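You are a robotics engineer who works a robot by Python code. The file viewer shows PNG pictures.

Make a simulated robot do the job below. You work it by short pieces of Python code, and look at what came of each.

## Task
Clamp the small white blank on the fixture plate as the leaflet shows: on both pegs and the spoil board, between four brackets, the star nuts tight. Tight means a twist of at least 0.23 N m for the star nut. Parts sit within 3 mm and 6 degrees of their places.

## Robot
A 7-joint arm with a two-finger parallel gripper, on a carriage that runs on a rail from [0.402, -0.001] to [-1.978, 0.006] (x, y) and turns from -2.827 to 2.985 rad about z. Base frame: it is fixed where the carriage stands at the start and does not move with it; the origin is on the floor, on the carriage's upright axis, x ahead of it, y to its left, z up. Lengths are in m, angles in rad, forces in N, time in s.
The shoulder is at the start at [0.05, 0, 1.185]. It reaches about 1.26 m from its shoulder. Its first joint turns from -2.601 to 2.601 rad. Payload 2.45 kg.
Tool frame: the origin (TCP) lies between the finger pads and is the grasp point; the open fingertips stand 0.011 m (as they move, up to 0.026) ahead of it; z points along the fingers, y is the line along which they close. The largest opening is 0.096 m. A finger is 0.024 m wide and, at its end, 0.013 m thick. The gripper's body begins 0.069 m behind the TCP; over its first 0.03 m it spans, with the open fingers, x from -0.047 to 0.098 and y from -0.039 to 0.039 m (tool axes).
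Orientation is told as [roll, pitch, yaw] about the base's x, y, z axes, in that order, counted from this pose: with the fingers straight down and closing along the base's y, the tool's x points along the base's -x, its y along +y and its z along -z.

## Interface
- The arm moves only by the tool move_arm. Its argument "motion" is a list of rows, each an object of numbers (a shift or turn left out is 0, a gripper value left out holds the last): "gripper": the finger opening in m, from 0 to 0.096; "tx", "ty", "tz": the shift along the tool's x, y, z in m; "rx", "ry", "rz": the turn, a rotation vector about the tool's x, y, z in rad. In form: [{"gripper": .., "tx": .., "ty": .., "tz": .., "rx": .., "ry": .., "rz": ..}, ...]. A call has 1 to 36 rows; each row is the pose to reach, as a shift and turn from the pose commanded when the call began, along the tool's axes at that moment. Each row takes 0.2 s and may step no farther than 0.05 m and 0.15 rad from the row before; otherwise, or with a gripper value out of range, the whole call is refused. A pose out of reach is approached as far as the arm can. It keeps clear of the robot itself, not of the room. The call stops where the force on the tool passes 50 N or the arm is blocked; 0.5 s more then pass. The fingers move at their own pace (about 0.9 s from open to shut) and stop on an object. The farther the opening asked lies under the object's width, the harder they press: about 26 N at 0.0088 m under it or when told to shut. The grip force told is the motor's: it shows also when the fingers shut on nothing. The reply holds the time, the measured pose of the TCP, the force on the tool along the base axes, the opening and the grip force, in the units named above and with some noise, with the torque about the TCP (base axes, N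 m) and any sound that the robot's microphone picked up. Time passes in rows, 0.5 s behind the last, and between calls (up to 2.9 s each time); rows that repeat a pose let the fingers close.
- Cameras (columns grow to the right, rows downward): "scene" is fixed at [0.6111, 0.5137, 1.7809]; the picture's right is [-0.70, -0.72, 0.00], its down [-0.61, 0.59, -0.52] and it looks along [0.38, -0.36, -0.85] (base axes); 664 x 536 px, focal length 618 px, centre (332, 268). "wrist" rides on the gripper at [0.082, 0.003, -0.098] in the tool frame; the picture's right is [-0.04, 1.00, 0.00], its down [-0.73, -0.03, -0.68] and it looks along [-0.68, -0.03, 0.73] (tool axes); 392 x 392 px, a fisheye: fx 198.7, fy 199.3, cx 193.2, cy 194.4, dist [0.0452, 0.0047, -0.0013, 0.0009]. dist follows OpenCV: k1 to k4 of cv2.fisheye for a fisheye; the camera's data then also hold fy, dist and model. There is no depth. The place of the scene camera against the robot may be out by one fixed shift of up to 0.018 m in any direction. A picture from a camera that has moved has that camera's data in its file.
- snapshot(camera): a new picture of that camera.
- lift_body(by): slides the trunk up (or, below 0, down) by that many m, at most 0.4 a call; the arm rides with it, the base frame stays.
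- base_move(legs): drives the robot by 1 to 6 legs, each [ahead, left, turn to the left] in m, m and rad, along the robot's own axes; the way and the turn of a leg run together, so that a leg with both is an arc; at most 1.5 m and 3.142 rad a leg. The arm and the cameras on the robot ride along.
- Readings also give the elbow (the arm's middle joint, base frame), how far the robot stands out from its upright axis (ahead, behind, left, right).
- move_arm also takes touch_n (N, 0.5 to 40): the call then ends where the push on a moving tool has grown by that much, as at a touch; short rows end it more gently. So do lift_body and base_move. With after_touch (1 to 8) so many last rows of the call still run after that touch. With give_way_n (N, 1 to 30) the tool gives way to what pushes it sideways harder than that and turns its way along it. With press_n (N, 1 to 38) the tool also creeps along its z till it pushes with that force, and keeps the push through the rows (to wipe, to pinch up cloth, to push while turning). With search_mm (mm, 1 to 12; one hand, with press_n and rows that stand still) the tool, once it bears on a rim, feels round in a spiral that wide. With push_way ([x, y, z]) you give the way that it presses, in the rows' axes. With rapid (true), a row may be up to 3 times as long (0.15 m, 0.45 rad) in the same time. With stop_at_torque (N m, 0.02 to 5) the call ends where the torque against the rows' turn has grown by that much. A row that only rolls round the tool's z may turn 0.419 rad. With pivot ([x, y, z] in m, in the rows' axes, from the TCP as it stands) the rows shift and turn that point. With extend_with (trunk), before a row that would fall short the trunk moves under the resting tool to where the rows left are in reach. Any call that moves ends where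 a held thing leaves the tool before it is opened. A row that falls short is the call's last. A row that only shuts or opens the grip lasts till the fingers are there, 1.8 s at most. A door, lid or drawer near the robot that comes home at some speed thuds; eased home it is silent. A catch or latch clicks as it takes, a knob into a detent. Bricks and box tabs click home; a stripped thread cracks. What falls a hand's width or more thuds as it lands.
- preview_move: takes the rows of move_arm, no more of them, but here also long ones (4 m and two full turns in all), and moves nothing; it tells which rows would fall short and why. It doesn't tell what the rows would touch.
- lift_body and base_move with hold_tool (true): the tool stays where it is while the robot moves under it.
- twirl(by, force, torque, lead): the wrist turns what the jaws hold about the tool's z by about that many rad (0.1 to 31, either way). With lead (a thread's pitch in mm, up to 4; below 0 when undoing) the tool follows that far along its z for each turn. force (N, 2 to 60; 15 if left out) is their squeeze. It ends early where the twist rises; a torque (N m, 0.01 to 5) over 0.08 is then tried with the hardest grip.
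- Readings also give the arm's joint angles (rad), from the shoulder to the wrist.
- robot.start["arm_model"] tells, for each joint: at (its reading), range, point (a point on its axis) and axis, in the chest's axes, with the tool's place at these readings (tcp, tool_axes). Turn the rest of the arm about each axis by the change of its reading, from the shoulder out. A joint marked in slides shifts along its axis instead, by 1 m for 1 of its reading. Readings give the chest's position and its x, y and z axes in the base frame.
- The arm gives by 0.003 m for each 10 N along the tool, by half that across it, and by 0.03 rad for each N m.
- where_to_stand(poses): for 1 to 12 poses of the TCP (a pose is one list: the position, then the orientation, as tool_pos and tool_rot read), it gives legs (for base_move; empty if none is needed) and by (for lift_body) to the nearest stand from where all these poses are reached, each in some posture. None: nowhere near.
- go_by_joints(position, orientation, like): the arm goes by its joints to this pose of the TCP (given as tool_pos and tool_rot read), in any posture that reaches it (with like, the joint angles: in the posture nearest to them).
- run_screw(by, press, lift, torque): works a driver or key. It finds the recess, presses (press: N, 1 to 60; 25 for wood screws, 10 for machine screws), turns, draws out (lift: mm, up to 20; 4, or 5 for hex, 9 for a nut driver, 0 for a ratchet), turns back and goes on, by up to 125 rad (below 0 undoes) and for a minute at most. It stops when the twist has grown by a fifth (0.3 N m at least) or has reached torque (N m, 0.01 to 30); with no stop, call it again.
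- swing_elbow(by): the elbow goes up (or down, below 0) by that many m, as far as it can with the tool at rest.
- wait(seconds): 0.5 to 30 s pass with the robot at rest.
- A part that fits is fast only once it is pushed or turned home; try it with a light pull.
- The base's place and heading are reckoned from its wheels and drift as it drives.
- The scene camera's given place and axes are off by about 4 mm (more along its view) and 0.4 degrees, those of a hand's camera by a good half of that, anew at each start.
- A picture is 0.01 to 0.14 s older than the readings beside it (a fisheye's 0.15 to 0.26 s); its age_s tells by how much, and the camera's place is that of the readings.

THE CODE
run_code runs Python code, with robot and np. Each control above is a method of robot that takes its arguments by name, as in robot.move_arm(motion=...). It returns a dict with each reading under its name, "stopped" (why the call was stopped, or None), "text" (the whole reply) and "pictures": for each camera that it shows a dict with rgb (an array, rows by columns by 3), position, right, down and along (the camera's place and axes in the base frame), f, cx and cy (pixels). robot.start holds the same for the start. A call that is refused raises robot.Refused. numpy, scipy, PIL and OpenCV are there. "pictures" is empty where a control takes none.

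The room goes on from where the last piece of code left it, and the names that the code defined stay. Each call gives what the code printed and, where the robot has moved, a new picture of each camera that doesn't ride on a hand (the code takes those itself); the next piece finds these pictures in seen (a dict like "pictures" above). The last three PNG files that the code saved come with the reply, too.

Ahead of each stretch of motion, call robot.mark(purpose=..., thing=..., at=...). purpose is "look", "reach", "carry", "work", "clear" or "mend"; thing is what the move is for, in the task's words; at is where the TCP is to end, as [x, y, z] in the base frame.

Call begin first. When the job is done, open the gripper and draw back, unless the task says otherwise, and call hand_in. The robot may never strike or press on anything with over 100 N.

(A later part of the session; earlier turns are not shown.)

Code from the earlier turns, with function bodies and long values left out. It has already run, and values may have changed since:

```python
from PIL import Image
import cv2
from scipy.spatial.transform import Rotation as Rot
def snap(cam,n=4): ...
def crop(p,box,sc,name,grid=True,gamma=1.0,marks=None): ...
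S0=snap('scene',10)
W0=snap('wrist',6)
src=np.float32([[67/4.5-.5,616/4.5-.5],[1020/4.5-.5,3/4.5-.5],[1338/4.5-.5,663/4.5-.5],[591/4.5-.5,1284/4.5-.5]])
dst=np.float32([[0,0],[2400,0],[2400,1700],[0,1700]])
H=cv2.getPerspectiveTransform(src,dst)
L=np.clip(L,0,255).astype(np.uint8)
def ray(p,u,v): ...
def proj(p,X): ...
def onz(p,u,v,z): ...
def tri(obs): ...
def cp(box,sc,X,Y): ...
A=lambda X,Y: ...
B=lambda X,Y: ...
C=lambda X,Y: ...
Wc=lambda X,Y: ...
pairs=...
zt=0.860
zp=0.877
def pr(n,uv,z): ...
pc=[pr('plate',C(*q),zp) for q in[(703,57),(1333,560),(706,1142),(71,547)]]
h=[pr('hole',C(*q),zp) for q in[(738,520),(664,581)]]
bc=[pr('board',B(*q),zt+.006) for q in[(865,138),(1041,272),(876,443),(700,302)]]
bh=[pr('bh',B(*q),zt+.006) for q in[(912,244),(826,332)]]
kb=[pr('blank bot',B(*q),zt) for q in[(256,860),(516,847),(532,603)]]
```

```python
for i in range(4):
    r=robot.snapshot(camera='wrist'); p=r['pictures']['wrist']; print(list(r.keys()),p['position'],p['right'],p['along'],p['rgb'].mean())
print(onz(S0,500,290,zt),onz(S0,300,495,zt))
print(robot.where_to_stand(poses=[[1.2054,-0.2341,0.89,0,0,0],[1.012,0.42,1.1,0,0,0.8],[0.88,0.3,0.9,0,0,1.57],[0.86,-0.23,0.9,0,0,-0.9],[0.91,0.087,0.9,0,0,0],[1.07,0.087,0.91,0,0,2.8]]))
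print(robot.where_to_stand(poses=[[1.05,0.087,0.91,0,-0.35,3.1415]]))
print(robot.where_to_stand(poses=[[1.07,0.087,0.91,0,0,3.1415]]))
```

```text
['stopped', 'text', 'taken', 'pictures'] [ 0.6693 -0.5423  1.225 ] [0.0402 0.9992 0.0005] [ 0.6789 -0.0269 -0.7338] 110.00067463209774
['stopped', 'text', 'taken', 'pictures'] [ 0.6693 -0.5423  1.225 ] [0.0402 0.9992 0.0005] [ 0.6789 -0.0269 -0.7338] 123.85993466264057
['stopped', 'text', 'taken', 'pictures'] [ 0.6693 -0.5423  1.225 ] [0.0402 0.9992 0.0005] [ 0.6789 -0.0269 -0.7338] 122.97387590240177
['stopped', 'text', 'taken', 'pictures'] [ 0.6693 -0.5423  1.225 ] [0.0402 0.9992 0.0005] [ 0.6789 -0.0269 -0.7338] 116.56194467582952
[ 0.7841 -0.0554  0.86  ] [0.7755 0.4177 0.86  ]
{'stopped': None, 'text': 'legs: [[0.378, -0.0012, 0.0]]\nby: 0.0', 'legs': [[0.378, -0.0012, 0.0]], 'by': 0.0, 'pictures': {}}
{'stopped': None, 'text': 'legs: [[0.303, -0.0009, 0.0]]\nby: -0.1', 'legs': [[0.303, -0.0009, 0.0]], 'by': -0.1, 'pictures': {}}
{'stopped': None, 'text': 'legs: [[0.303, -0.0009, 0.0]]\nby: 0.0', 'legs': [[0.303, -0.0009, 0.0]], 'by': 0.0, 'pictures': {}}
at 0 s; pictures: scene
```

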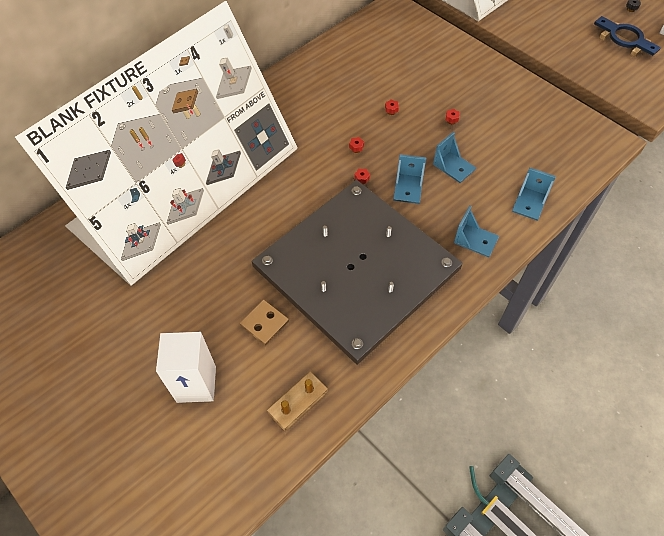

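```python
from scipy.optimize import least_squares
am=robot.start['arm_model']
R0=np.diag([-1.,1,-1])
def Rm(rpy): return Rot.from_euler('xyz',rpy).as_matrix()@R0
def Ryt(yaw,tilt=0):  # tilt>0: the wrist leans to the camera side
    return Rot.from_euler('z',yaw).as_matrix()@Rot.from_euler('y',-tilt).as_matrix()@R0
def rpy(R): return Rot.from_matrix(R@R0.T).as_euler('xyz')
def fk(q,chest):
    T=np.eye(4)
    for i in range(7):
        d=q[i]-am['at'][i]; a=np.array(am['axis'][i]); a/=np.linalg.norm(a); p=np.array(am['point'][i]); M=np.eye(4)
        if am['slides'][i]: M[:3,3]=a*d
        else:
            M[:3,:3]=Rot.from_rotvec(a*d).as_matrix(); M[:3,3]=p-M[:3,:3]@p
        T=T@M
    return T[:3,:3]@am['tcp']+T[:3,3]+chest, T[:3,:3]@np.array(am['tool_axes']).T
def ik(P,R,chest,j7=0):
    f=lambda x:[x[0],x[1],x[2],x[2],x[3],x[4],x[5]]
    def res(x):
        p,r=fk(f(x),chest); return np.r_[p-P,Rot.from_matrix(r@R.T).as_rotvec()]
    return np.array(f(least_squares(res,[0,1.5,.15,0,-1.5,j7]).x))
for bx in(.27,.33,.38):
    ch=np.array([bx,0,1.185]); print(bx)
    for t in(0,.35): print(ik([1.04,.0875,.91],Ryt(np.pi,t),ch,-3))
    print(ik([0.89,-.11,.91],Ryt(.4,.35),ch,0))
    print(ik([0.89,-.11,1.0],Ryt(.4,.35),ch,0))
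    print(ik([0.935,.0875,1.0],Ryt(0,.35),ch,0))
brk={'A':dict(h=(1188,738),f=[(1094,754),(1247,808)],t=[(1199,496),(1355,549)]),
'B':dict(h=(931,942),f=[(958,1027),(1015,907)],t=[(770,843),(840,720)]),
'C':dict(h=(788,509),f=[(781,581),(878,494)],t=[(640,365),(743,282)]),
'D':dict(h=(466,651),f=[(383,685),(539,707)],t=[(419,415),(579,434)])}
for k,b in brk.items():
    h=onz(S0,*A(*b['h']),.864); f=[onz(S0,*A(*q),.864) for q in b['f']]; t=[onz(S0,*A(*q),.915) for q in b['t']]
    d=np.mean(t,0)-np.mean(f,0)
    print(k,h,'w',np.linalg.norm(f[0]-f[1]),np.linalg.norm(t[0]-t[1]),'len',np.linalg.norm(d[:2]),'hole-wall',np.linalg.norm((np.mean(t,0)-h)[:2]),'yaw',np.degrees(np.arctan2(d[1],d[0])),np.degrees(np.arctan2(*(f[0]-f[1])[[1,0]]))-90)
```

```text
0.27
[-0.1208  1.4905  0.1339  0.1339 -0.     -1.4906 -3.0207]
[-0.1096  1.4815  0.1712  0.1712  0.0388 -1.8295 -3.0286]
[ 0.2704  1.4342  0.0327  0.0327  0.2339 -1.1658 -0.7338]
[ 0.2704  1.6063  0.0305  0.0305  0.221  -1.3335 -0.693 ]
[-0.1602  1.6045  0.0441  0.0441 -0.0575 -1.2593  0.1683]
0.33
[-0.1317  1.4833  0.1042  0.1042 -0.     -1.4834 -3.0098]
[-0.1185  1.4744  0.1415  0.1415  0.0419 -1.822  -3.0197]
[ 0.3051  1.4175  0.0043  0.0043  0.2451 -1.1577 -0.7744]
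[ 0.305   1.6107  0.0017  0.0017  0.23   -1.3455 -0.7266]
[-0.1798  1.6086  0.0145  0.0145 -0.0644 -1.2645  0.1886]
0.38
[-0.1424  1.4763  0.0796  0.0796 -0.     -1.4764 -2.9992]
[-0.1271  1.4675  0.1168  0.1168  0.0448 -1.8148 -3.0113]
[ 0.3412  1.4003 -0.0191 -0.0191  0.2564 -1.1499 -0.8169]
[ 0.3412  1.6152 -0.022  -0.022   0.2391 -1.3583 -0.7615]
[-0.2002  1.6128 -0.01   -0.01   -0.0715 -1.2701  0.2096]
A [ 0.8563 -0.2297  0.864 ] w 0.048135100255113375 0.04830672518100379 len 0.06582820396384871 hole-wall 0.04750149821774851 yaw -69.74724188642621 -69.39472745025388
B [ 0.864  -0.1128  0.864 ] w 0.04842917745869175 0.05077631277528464 len 0.06707864286004002 hole-wall 0.04937006246472232 yaw 18.722711572502405 17.761328159955468
C [ 1.0014 -0.2124  0.864 ] w 0.0503660286196542 0.05014632779075334 len 0.06507409904865372 hole-wall 0.04821227388946122 yaw 3.2197547742604344 1.4935831069468577
D [ 1.0346 -0.0951  0.864 ] w 0.048755712068231205 0.049467531905525955 len 0.06672276954096024 hole-wall 0.04877766896705715 yaw -53.363769813960396 -54.35264884239851
at 0 s; pictures: none, as the robot has not moved
```

```python
for a in(-2.33,-2.36,-2.38,-2.42,-2.5):
    print(a,robot.preview_move(motion=[{'rz':a/2},{'rz':a}])['text'])
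```

```text
-2.33 every row is in reach
-2.36 every row is in reach
-2.38 every row is in reach
-2.42 would fall short: row 2 (row 2: joint 7 at its end (1 is at the shoulder); short by 0.001 m and 0.07 rad; no clear posture reaches the last pose from here; it does with the tool turned by [0.401, -0.349, 0.0] rad about the base axes; with extend_with the robot looks for a place from which the rows are in reach)
-2.5 would fall short: row 2 (row 2: joint 7 at its end (1 is at the shoulder); short by 0.001 m and 0.157 rad; no clear posture reaches the last pose from here; it does with the tool turned by [0.419, -0.314, 0.0] rad about the base axes; with extend_with the robot looks for a place from which the rows are in reach)
at 0 s; pictures: scene
```

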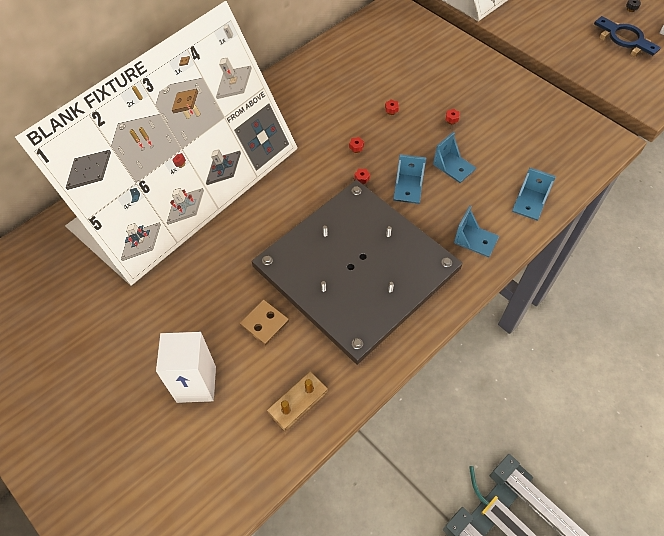

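```python
robot.mark(purpose='reach',thing='first peg',at=[0.88,0.303,0.90])
r=robot.base_move(legs=[[0.30,0,-0.9]],hold_tool=True)
print(r['text'])
```

```text
clock: 7.5
tool_pos: [0.7664, -0.5367, 1.1278]
tool_rot: [-0.005, 0.002, 0.011]
contact_force: [0.2, -0.2, 0.4]
moment: [0.01, 0.0, 0.03]
width: 0.0962
gripper_force: 0.1
joint angles: [-0.07, 1.799, 0.113, 0.126, -0.003, -1.799, -0.826]
elbow: [0.7, -0.463, 1.3219]
trunk travel left (down, up): [-0.69, 0.02]
robot x, y, heading: [0.2712, -0.0055, -0.885]
stands out: [0.788, 1.656, 0.343, 1.973]
chest position: [0.2673, 0.0, 1.184]
chest axes: [[0.6334, -0.7738, -0.0001], [0.7738, 0.6334, 0.0003], [-0.0001, -0.0003, 1.0]]
cut short: leg 1
at 8 s; pictures: scene
```

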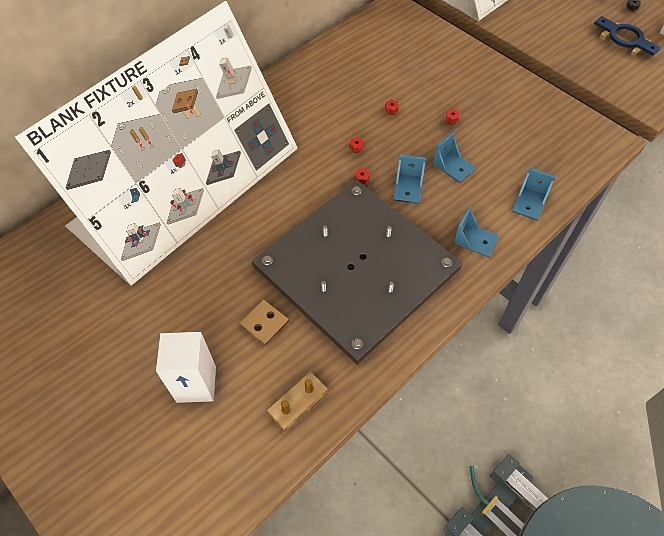

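```python
from scipy.spatial.transform import Slerp
W1=snap('wrist',6)
class St: pass
G=St(); G.P=np.array(r['tool_pos']); G.R=Rm(r['tool_rot']); G.g=0.096; G.last=r; LOG=[]; V={}
def brief(r):
    keys=['clock','tool_pos','tool_rot','contact_force','moment','width','gripper_force','joint angles']
    skip=('elbow','trunk travel','robot x','stands out','chest')
    print(' | '.join(l for l in r['text'].split('\n') if not l.startswith(skip)), '| stopped:',r['stopped'])
def row(P,R,g=None):
    t=G.R.T@(np.array(P)-G.P); w=Rot.from_matrix(G.R.T@R).as_rotvec()
    d=dict(tx=t[0],ty=t[1],tz=t[2],rx=w[0],ry=w[1],rz=w[2])
    if g is not None: d['gripper']=float(np.clip(g,0,0.096))
    return {k:float(round(v,6)) for k,v in d.items()}
def send(poses,quiet=False,**kw):
    r=robot.move_arm(motion=[row(*p) for p in poses],**kw)
    G.last=r
    for p in poses:
        if len(p)>2 and p[2] is not None: G.g=p[2]
    if r['stopped'] or 'press_n' in kw or 'give_way_n' in kw:
        G.P=np.array(r['tool_pos']); G.R=Rm(r['tool_rot'])
    else:
        G.P=np.array(poses[-1][0],float); G.R=poses[-1][1]
    LOG.append((G.P.copy(),G.R.copy(),{k:v for k,v in r.items() if k!='pictures'}))
    if not quiet:
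        brief(r); print('   meas-cmd mm',(np.array(r['tool_pos'])-G.P)*1000,'rot',Rot.from_matrix(Rm(r['tool_rot'])@G.R.T).as_rotvec())
    return r
def plan(wps,rad=0.03,vmax=0.048,wmax=0.145,acc=0.34):
    Ps=[G.P]+[np.array(w[0],float) for w in wps]; Rs=[G.R]+[w[1] for w in wps]; gs=[G.g]
    for w in wps: gs.append(w[2] if len(w)>2 and w[2] is not None else gs[-1])
    n=len(Ps); Ps=np.array(Ps); sl=Slerp(np.arange(n),Rot.from_matrix(Rs))
    Q=np.c_[Ps,np.arange(n)]; pts=[Q[0]]
    for i in range(1,n):
        if i<n-1:
            la=max(np.linalg.norm(Ps[i]-Ps[i-1]),1e-6); lb=max(np.linalg.norm(Ps[i+1]-Ps[i]),1e-6)
            a=Q[i]+(Q[i-1]-Q[i])*min(rad/la,.45); b=Q[i]+(Q[i+1]-Q[i])*min(rad/lb,.45)
            s=pts[-1]; pts+= [s+(a-s)*t for t in np.linspace(0,1,40)[1:]]
            pts+=[(1-t)**2*a+2*t*(1-t)*Q[i]+t*t*b for t in np.linspace(0,1,20)[1:]]
        else:
            s=pts[-1]; pts+=[s+(Q[i]-s)*t for t in np.linspace(0,1,40)[1:]]
    pts=np.array(pts); pts[:,3]=np.clip(pts[:,3],0,n-1); rr=sl(pts[:,3])
    ds=np.maximum(np.linalg.norm(np.diff(pts[:,:3],axis=0),axis=1)/vmax,(rr[1:]*rr[:-1].inv()).magnitude()/wmax)+1e-9
    S=np.r_[0,np.cumsum(ds)]; N=1
    while True:
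        v=np.array([min(1,acc*(i+1),acc*(N-i)) for i in range(N)])
        if v.sum()>=S[-1]: break
        N+=1
    ss=np.cumsum(v)/v.sum()*S[-1]; out=[]
    for s_ in ss:
        q=np.array([np.interp(s_,S,pts[:,k]) for k in range(4)])
        out.append((q[:3],sl(q[3]).as_matrix(),float(np.interp(q[3],np.arange(n),gs))))
    # grip orders in steps of at least 4 mm
    cur=gs[-1]; o2=[]
    for P,R,g in out[::-1]:
        if abs(g-cur)>=0.004: cur=g
        if abs(cur-gs[0])<0.004 and cur!=gs[-1]: cur=gs[0]
        if abs(g-gs[0])<1e-9: cur=gs[0]
        o2.append((P,R,cur))
    return o2[::-1]
def go(wps,then=(),pre=(),mv={},**kw):
    ps=list(pre)+plan(wps,**kw)+list(then)
    while ps:
        r=send(ps[:36],**mv); ps=ps[36:]
        if r['stopped']: break
    return r
def look(name,n=6):
    p=snap('wrist',n); p['P']=np.array(G.last['tool_pos']); p['R']=Rm(G.last['tool_rot']); p['Pc']=G.P.copy(); p['Rc']=G.R.copy(); p['w']=G.last['width']; V[name]=p
    print('cam in tool',p['R'].T@(p['position']-p['P']),p['R'].T@p['right'],p['R'].T@p['along'])
    return p
Y90=Ryt(np.pi/2)
ps=plan([([0.875,0.24,1.04],Y90,0.04),([0.88,0.303,0.97],Y90,0.04)],rad=0.06)
print(len(ps),robot.preview_move(motion=[row(*p) for p in ps])['text'])
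r=send(ps)
p=look('peg1_h'); crop(p,(0,0,392,392),3,'w.png')
```

```text
21 every row is in reach
clock: 12.2 | tool_pos: [0.8805, 0.3055, 0.9719] | tool_rot: [-0.003, 0.0, 1.572] | contact_force: [-0.3, -0.6, 0.7] | moment: [0.02, 0.03, -0.01] | width: 0.0395 | gripper_force: 0.0 | joint angles: [-1.422, 1.576, 0.103, 0.112, -0.002, -1.573, -1.035] | joints allow a turn about the tool's z of: [4.014, -1.92] | stopped: None
   meas-cmd mm [0.5 2.5 1.9] rot [ 0.     -0.003   0.0012]
cam in tool [ 0.0827  0.0045 -0.0992] [-0.0414  0.9992  0.0003] [-0.6776 -0.0283  0.735 ]
at 12 s; pictures: scene, w.png
```

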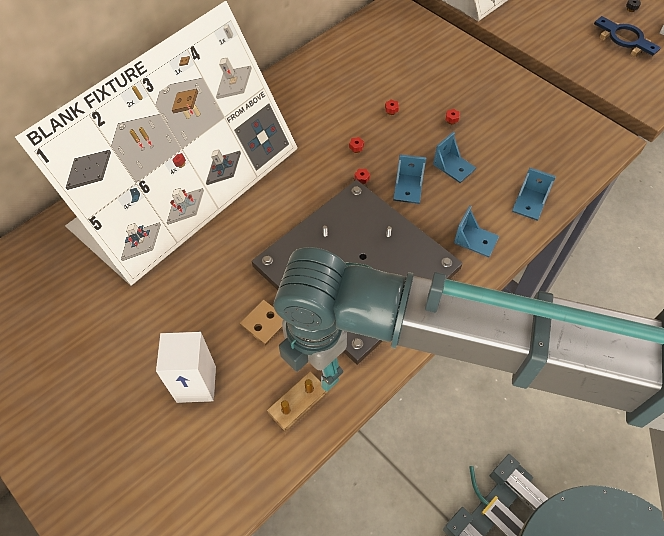

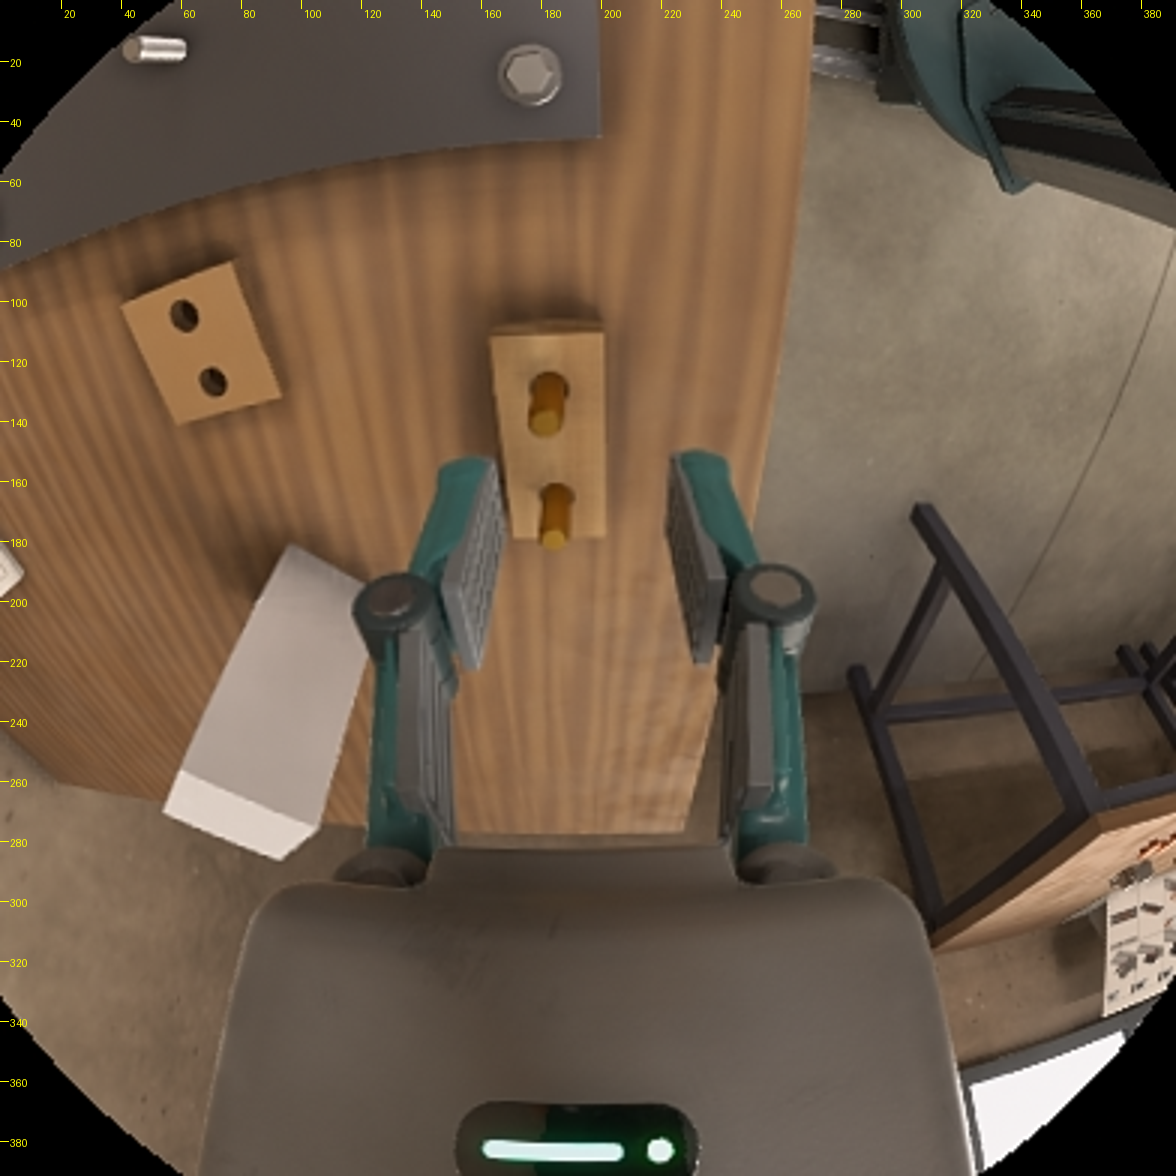

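```python
S1=snap('scene',6)
crop(p,(130,95,270,235),9,'a.png',gamma=0.8)
crop(p,(30,0,210,150),8,'b.png',gamma=0.8)
crop(S1,(255,290,375,420),9,'c.png',gamma=0.8)
print(W1['position'],W1['right'],W1['along'])
print(p['position'],p['right'],p['along'])
print(r['chest position'],r['chest axes'],r['robot x, y, heading'])
```

```text
[ 0.6837 -0.5344  1.225 ] [ 0.0282  0.9996 -0.0016] [ 0.6772 -0.0202 -0.7355]
[0.8758 0.2228 1.0711] [-0.9992  0.0402 -0.0033] [ 0.0297  0.6776 -0.7349]
[0.2674, 0.0002, 1.184] [[0.6335, -0.7738, 0.0], [0.7738, 0.6335, 0.0001], [0.0, -0.0001, 1.0]] [0.2713, -0.0055, -0.885]
at 12 s; pictures: a.png, b.png, c.png
```

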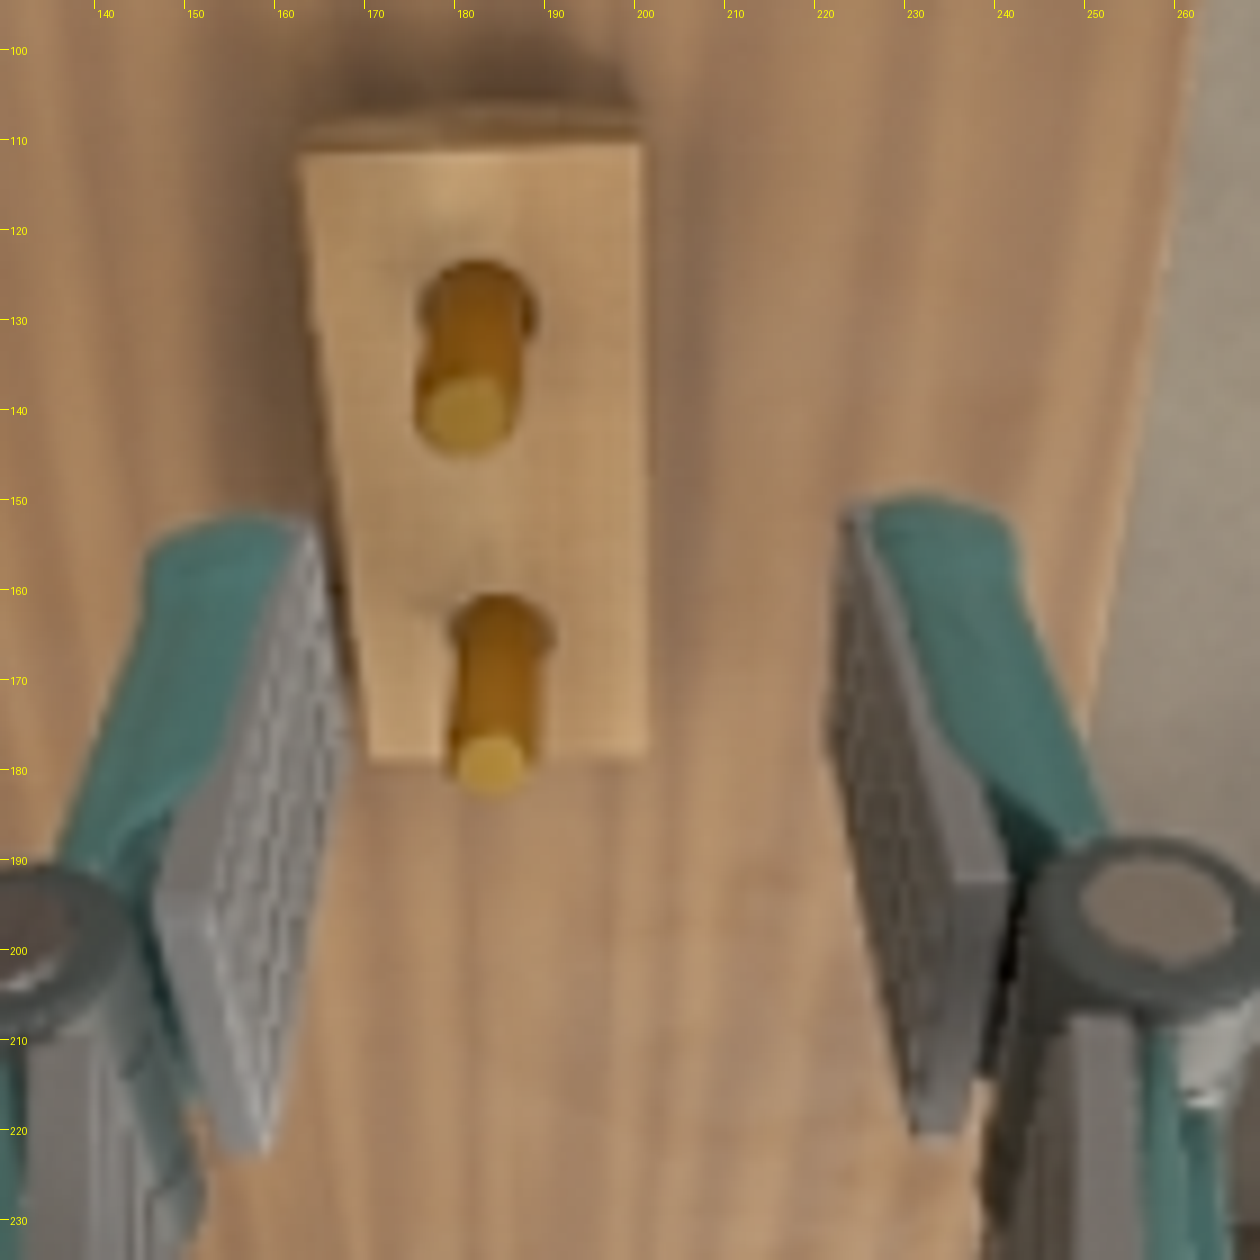

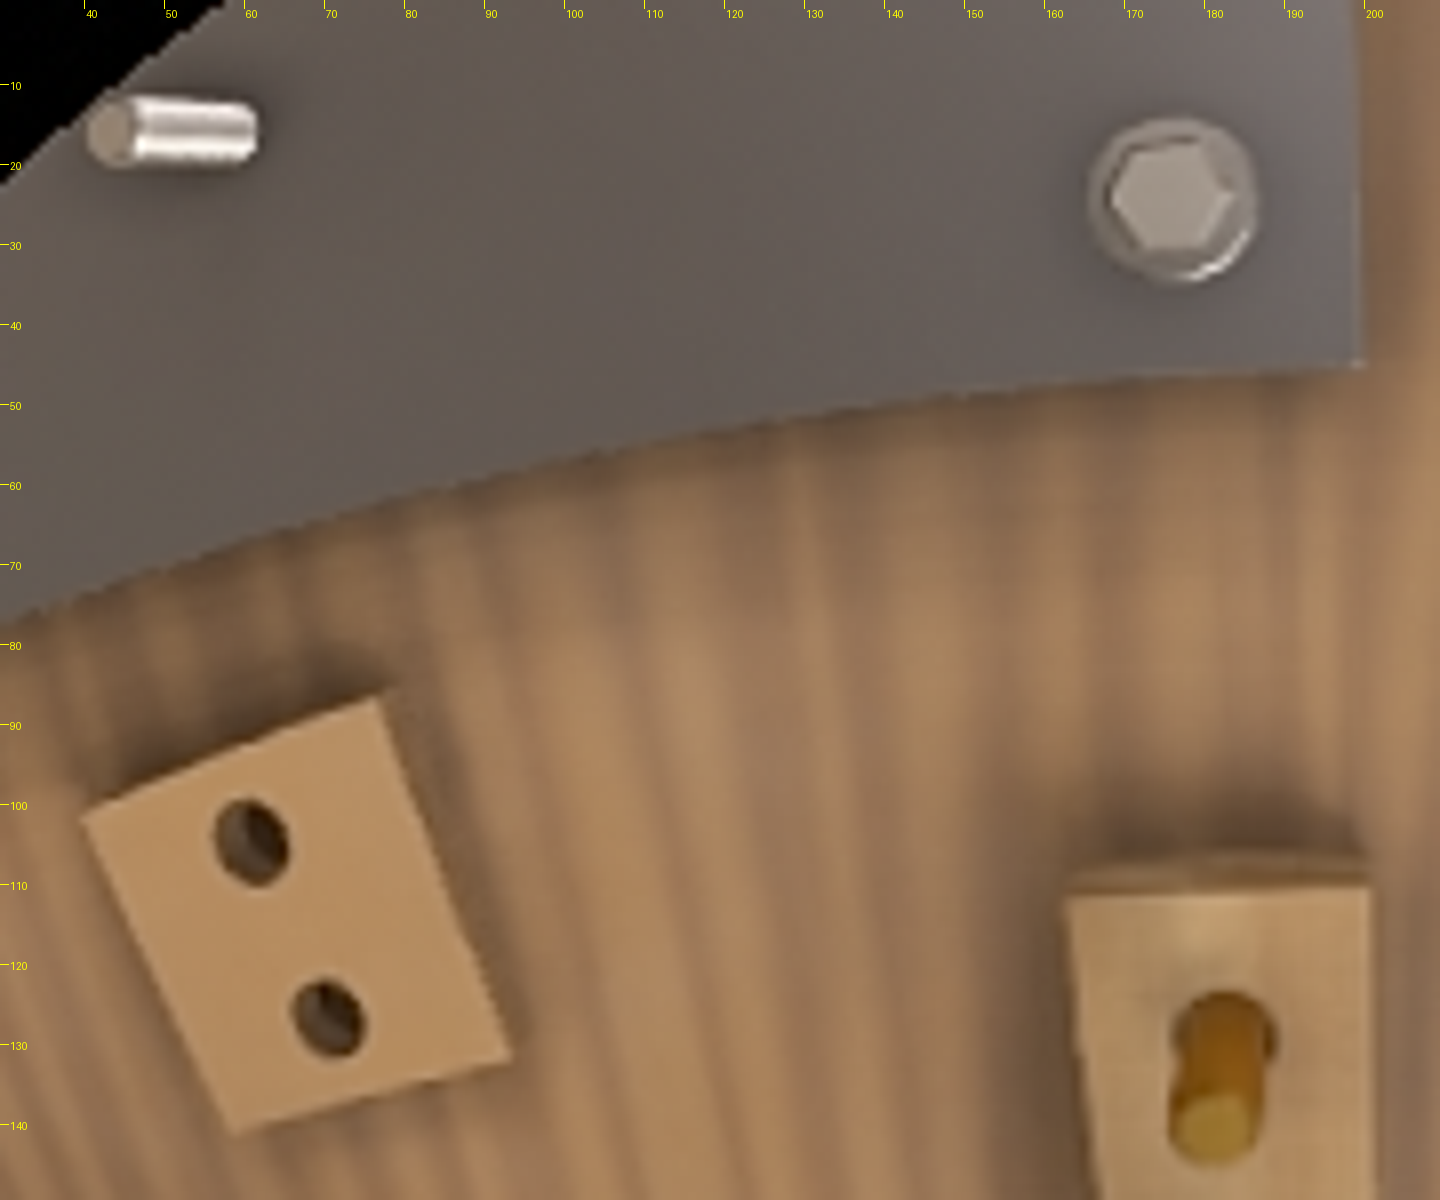

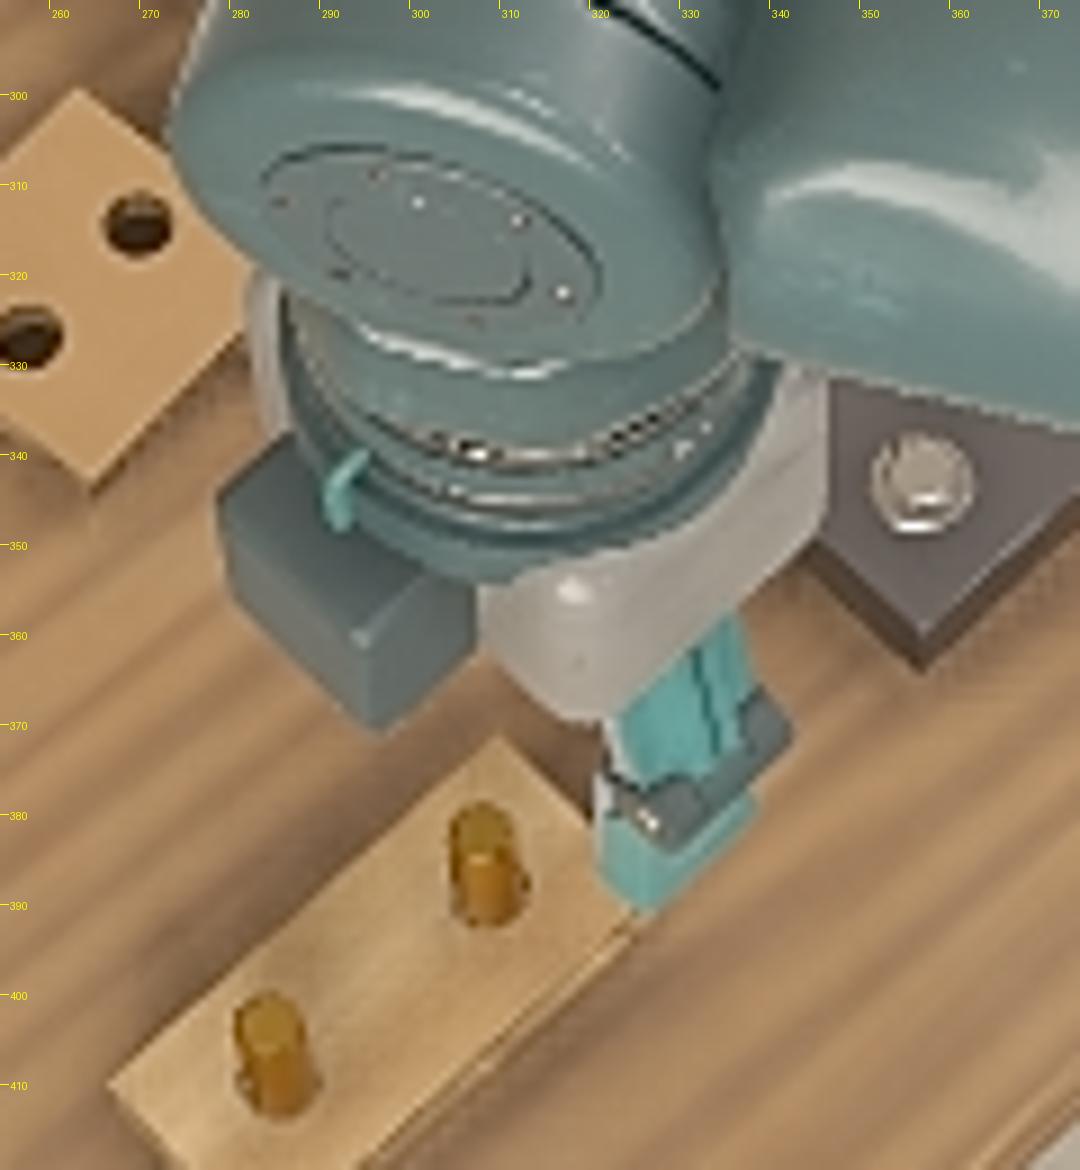

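```python
CT0=np.array([0.082,0.003,-0.098])
_r=np.array([-0.0402,0.9992,0.0003]);_a=np.array([-0.6785,-0.0275,0.734]);_a/=np.linalg.norm(_a);_r-=_a*(_r@_a);_r/=np.linalg.norm(_r)
CR0=np.c_[_r,np.cross(_a,_r),_a]
def camR(p): 
    u,s,vt=np.linalg.svd(np.c_[p['right'],p['down'],p['along']]); return u@vt
def toolof(p):
    R=camR(p)@CR0.T; return p['position']-R@CT0,R
def Rz(a): return Rot.from_euler('z',a).as_matrix()
PR={}  # name:(prior,sigma)
def par(**k): PR.update(k)
par(sx=(0,.015),sy=(0,.02),sz=(0,.004),sa=(0,.007),sb=(0,.007),sc=(0,.02),mx=(0,.002),my=(0,.002),mz=(0,.003),ma=(0,.004),mb=(0,.004),mc=(0,.004),du=(0,.5),dv=(0,.5),
 px=(.99,.1),py=(.0875,.1),pa=(0,.1),pz=(.877,.02),ph=(.1285,.01),hs=(.015,.002),sr=(.0795,.005),sh=(.023,.01),tz=(.86,.02),
 bx=(1.02,.1),by=(.274,.1),ba=(.1,.2),bw=(.0285,.005),bt=(.006,.003),
 kx=(1.012,.1),ky=(.42,.1),ka=(-.724,.2),kw=(.0287,.005),kh=(.125,.03),
 hx=(.88,.1),hy=(.327,.1),ha=(0,.1),hw=(.02,.005),hl=(.045,.005),hh=(.012,.01),hp=(.024,.005),gh=(.04,.02),
 fa=(.011,.002),ft=(.025,.001),fl=(-.0125,.01))
PT={}
def rel(x,y,a,z,dx,dy): return np.array([x+np.cos(a)*dx-np.sin(a)*dy,y+np.sin(a)*dx+np.cos(a)*dy,z])
SG={'pp':(1,1),'pm':(1,-1),'mp':(-1,1),'mm':(-1,-1)}
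for n,(i,j) in SG.items():
    PT['pl_'+n]=lambda q,i=i,j=j:rel(q['px'],q['py'],q['pa'],q['pz'],i*q['ph'],j*q['ph'])
    PT['bd_'+n]=lambda q,i=i,j=j:rel(q['bx'],q['by'],q['ba'],q['tz']+q['bt'],i*q['bw'],j*q['bw'])
    PT['kt_'+n]=lambda q,i=i,j=j:rel(q['kx'],q['ky'],q['ka'],q['tz']+q['kh'],i*q['kw'],j*q['kw'])
    PT['kb_'+n]=lambda q,i=i,j=j:rel(q['kx'],q['ky'],q['ka'],q['tz'],i*q['kw'],j*q['kw'])
    PT['ho_'+n]=lambda q,i=i,j=j:rel(q['hx'],q['hy'],q['ha'],q['tz']+q['hh'],i*q['hw'],j*q['hl'])
for n,j in(('p',1),('m',-1)):
    PT['hole_'+n]=lambda q,j=j:rel(q['px'],q['py'],q['pa'],q['pz'],0,j*q['hs'])
    PT['bh_'+n]=lambda q,j=j:rel(q['bx'],q['by'],q['ba'],q['tz']+q['bt'],0,j*q['hs'])
    PT['pegt_'+n]=lambda q,j=j:rel(q['hx'],q['hy'],q['ha'],q['tz']+q['gh'],0,j*q['hp'])
    PT['pegb_'+n]=lambda q,j=j:rel(q['hx'],q['hy'],q['ha'],q['tz']+q['hh'],0,j*q['hp'])
SD={'far':(1,0),'near':(-1,0),'left':(0,1),'right':(0,-1)}
for n,(i,j) in SD.items():
    PT['st_'+n]=lambda q,i=i,j=j:rel(q['px'],q['py'],q['pa'],q['pz']+q['sh'],i*q['sr'],j*q['sr'])
    PT['sb_'+n]=lambda q,i=i,j=j:rel(q['px'],q['py'],q['pa'],q['pz'],i*q['sr'],j*q['sr'])
V['S0']=S0
def cam(name,q):
    p=V[name] if isinstance(name,str) else name; o={k:v for k,v in p.items()}
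    if 'dist' in p:
        P,R=toolof(p)
        if isinstance(name,str) and name+'_0' in q:
            P=P+[q[name+'_%d'%i] for i in range(3)]; R=Rot.from_rotvec([q[name+'_%d'%i] for i in range(3,6)]).as_matrix()@R
        o['position']=P+R@(CT0+[q['mx'],q['my'],q['mz']]); M=R@Rot.from_rotvec([q['ma'],q['mb'],q['mc']]).as_matrix()@CR0
        o['cx']=p['cx']+q['du'];o['cy']=p['cy']+q['dv'];o['TP']=P;o['TR']=R
    else:
        o['position']=p['position']+[q['sx'],q['sy'],q['sz']]; M=Rot.from_rotvec([q['sa'],q['sb'],q['sc']]).as_matrix()@camR(p)
    o['right'],o['down'],o['along']=M.T
    return o
OBS={}
def ob(view,f,sig=0.5,**k):
    for n,XY in k.items(): OBS[(view,n)]=(np.array(f(*XY)),sig)
ob('S0',C,pl_pm=(703,57),pl_mm=(1333,560),pl_mp=(706,1142),pl_pp=(71,547)); OBS[('S0','pl_pm')]=(OBS[('S0','pl_pm')][0],1.5)
ob('S0',C,.25,hole_m=(738,520),hole_p=(664,581))
ob('S0',C,st_far=(510,342),st_right=(897,345),st_near=(909,680),st_left=(501,675))
ob('S0',B,.3,bd_pm=(865,138),bd_mm=(1041,272),bd_mp=(876,443),bd_pp=(700,302),bh_m=(912,244),bh_p=(826,332),
  kb_mp=(256,860),kb_mm=(516,847),kb_pm=(532,603),kt_mp=(112,640),kt_mm=(405,626),kt_pm=(427,362),kt_pp=(141,373),
  ho_pm=(1193,641),ho_mm=(1315,762),ho_mp=(1010,1043),ho_pp=(888,912),pegb_m=(1186,763),pegb_p=(1023,912),pegt_m=(1179,717),pegt_p=(1013,866))
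fa=lambda X,Y:cp((130,95),9,X,Y); fb=lambda X,Y:cp((30,0),8,X,Y); fw=lambda X,Y:cp((0,0),3,X,Y)
ob('peg1_h',fa,.4,ho_pm=(298,156),ho_mm=(642,143),ho_mp=(648,752),ho_pp=(369,760),pegb_m=(478,313),pegb_p=(501,635),pegt_m=(466,415),pegt_p=(492,766))
ob('peg1_h',fb,.4,pl_mp=(1365,366),st_left=(112,134),bd_pm=(80,819),bd_mm=(378,697),bd_mp=(512,1057),bd_pp=(234,1135),bh_m=(252,842),bh_p=(328,1018))
ob('peg1_h',fb,.8,sb_left=(234,133))
ob('peg1_h',fw,.7,kb_pm=(291,545),kt_pm=(180,770),kt_mm=(320,828),kt_mp=(281,860),kt_pp=(163,811))
TOBS=[] # (view, fn(q)->tool point, uv, sigma)
w_=.0397/2
for XY,(i,j,z),sg in[((315,517),(1,-1,'ft'),.7),((355,745),(-1,-1,'ft'),1.5),((268,1152),(-1,-1,'fl'),.7),((840,512),(1,1,'ft'),.7),((822,725),(-1,1,'ft'),1.5),((958,883),(1,1,'fl'),.7),((913,1135),(-1,1,'fl'),.7)]:
    TOBS.append(('peg1_h',lambda q,i=i,j=j,z=z:np.array([i*q['fa'],j*w_,q[z]]),np.array(fa(*XY)),sg))
EXTRA=[]; Q={}
def solve(show=True,thr=2):
    global Q
    for v in set(k[0] for k in OBS):
        if 'dist' in V[v] and v+'_0' not in PR:
            for i in range(6): PR[v+'_%d'%i]=(0,VS[0] if i<3 else VS[1])
    ks=list(PR); x0=np.array([PR[k][0] for k in ks],float); sg=np.array([PR[k][1] for k in ks])
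    vs=set(k[0] for k in OBS)|set(t[0] for t in TOBS)
    def res(x):
        q=dict(zip(ks,x0+x*sg)); cs={v:cam(v,q) for v in vs}; out=[]
        for (v,n),(uv,s) in OBS.items(): out.append((proj(cs[v],PT[n](q))[0]-uv)/s)
        for v,f,uv,s in TOBS: c=cs[v]; out.append((proj(c,c['TP']+c['TR']@f(q))[0]-uv)/s)
        return np.r_[np.ravel(out),[e(q) for e in EXTRA],x]
    xi=np.array([(Q.get(k,PR[k][0])-PR[k][0])/PR[k][1] for k in ks])
    so=least_squares(res,xi,loss='soft_l1',f_scale=2.0,x_scale='jac'); Q=dict(zip(ks,x0+so.x*sg)); sd=np.sqrt(np.diag(np.linalg.inv(so.jac.T@so.jac)))*sg
    e=so.fun[:2*(len(OBS)+len(TOBS))].reshape(-1,2); print('rms',e.std())
    for k,ee in zip(list(OBS)+[(t[0],'tool%d'%i) for i,t in enumerate(TOBS)],e):
        if np.abs(ee).max()>thr: print('  out',k,ee)
    if show: print('; '.join('%s %.4f±%.4f'%(k,Q[k],s) for k,s in zip(ks,sd) if (show is True and not k[-2:-1]=='_') or (show is not True and k.startswith(tuple(show)))))
VS=(0.0003,0.001)
solve()
for n in('pegt_m','pegt_p','hole_m','hole_p'): print(n,PT[n](Q))
P,R=toolof(V['peg1_h']); print(P,rpy(R)); print(fk(r['joint angles'],np.zeros(3))[0]@np.array(r['chest axes'])+r['chest position'])
print(toolof(W0)[0],rpy(toolof(W0)[1]),toolof(W1)[0],rpy(toolof(W1)[1]))
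```

```text
rms 0.6176543499725226
  out ('peg1_h', 'tool2') [ 2.9863 -0.1904]
  out ('peg1_h', 'tool5') [-2.6768  1.0751]
sx 0.0084±0.0037; sy 0.0147±0.0038; sz -0.0005±0.0039; sa 0.0048±0.0023; sb -0.0023±0.0033; sc -0.0062±0.0047; mx -0.0045±0.0010; my -0.0010±0.0005; mz 0.0076±0.0018; ma -0.0005±0.0031; mb 0.0004±0.0032; mc -0.0011±0.0038; du -0.0732±0.4797; dv 0.0517±0.4765; px 1.0009±0.0014; py 0.0996±0.0014; pa -0.0055±0.0051; pz 0.8654±0.0028; ph 0.1302±0.0010; hs 0.0151±0.0002; sr 0.0800±0.0007; sh 0.0244±0.0008; tz 0.8453±0.0028; bx 1.0336±0.0012; by 0.2876±0.0014; ba 0.1009±0.0064; bw 0.0289±0.0002; bt 0.0075±0.0011; kx 1.0286±0.0012; ky 0.4366±0.0020; ka -0.7341±0.0062; kw 0.0292±0.0002; kh 0.1293±0.0012; hx 0.8926±0.0006; hy 0.3418±0.0015; ha -0.0093±0.0052; hw 0.0202±0.0002; hl 0.0454±0.0003; hh 0.0137±0.0013; hp 0.0243±0.0002; gh 0.0424±0.0014; fa 0.0106±0.0003; ft 0.0244±0.0010; fl -0.0180±0.0013
pegt_m [0.8924 0.3175 0.8877]
pegt_p [0.8928 0.366  0.8877]
hole_m [1.0008 0.0845 0.8654]
hole_p [1.001  0.1148 0.8654]
[0.8791 0.3047 0.973 ] [-0.0029  0.0014  1.5707]
[0.8796 0.307  0.971 ]
[ 0.7513 -0.5452  1.127 ] [ 0.0008 -0.0005  0.    ] [ 0.7655 -0.5365  1.1268] [-0.0012  0.0022  0.012 ]
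at 12 s; pictures: none, as the robot has not moved
```

```python
crop(W1,(55,155,145,250),12,'a.png',gamma=0.8)
crop(W1,(250,150,340,245),12,'b.png',gamma=0.8)
crop(V['peg1_h'],(110,140,280,235),9,'c.png',gamma=0.8)
```

```text
at 12 s; pictures: a.png, b.png, c.png
```

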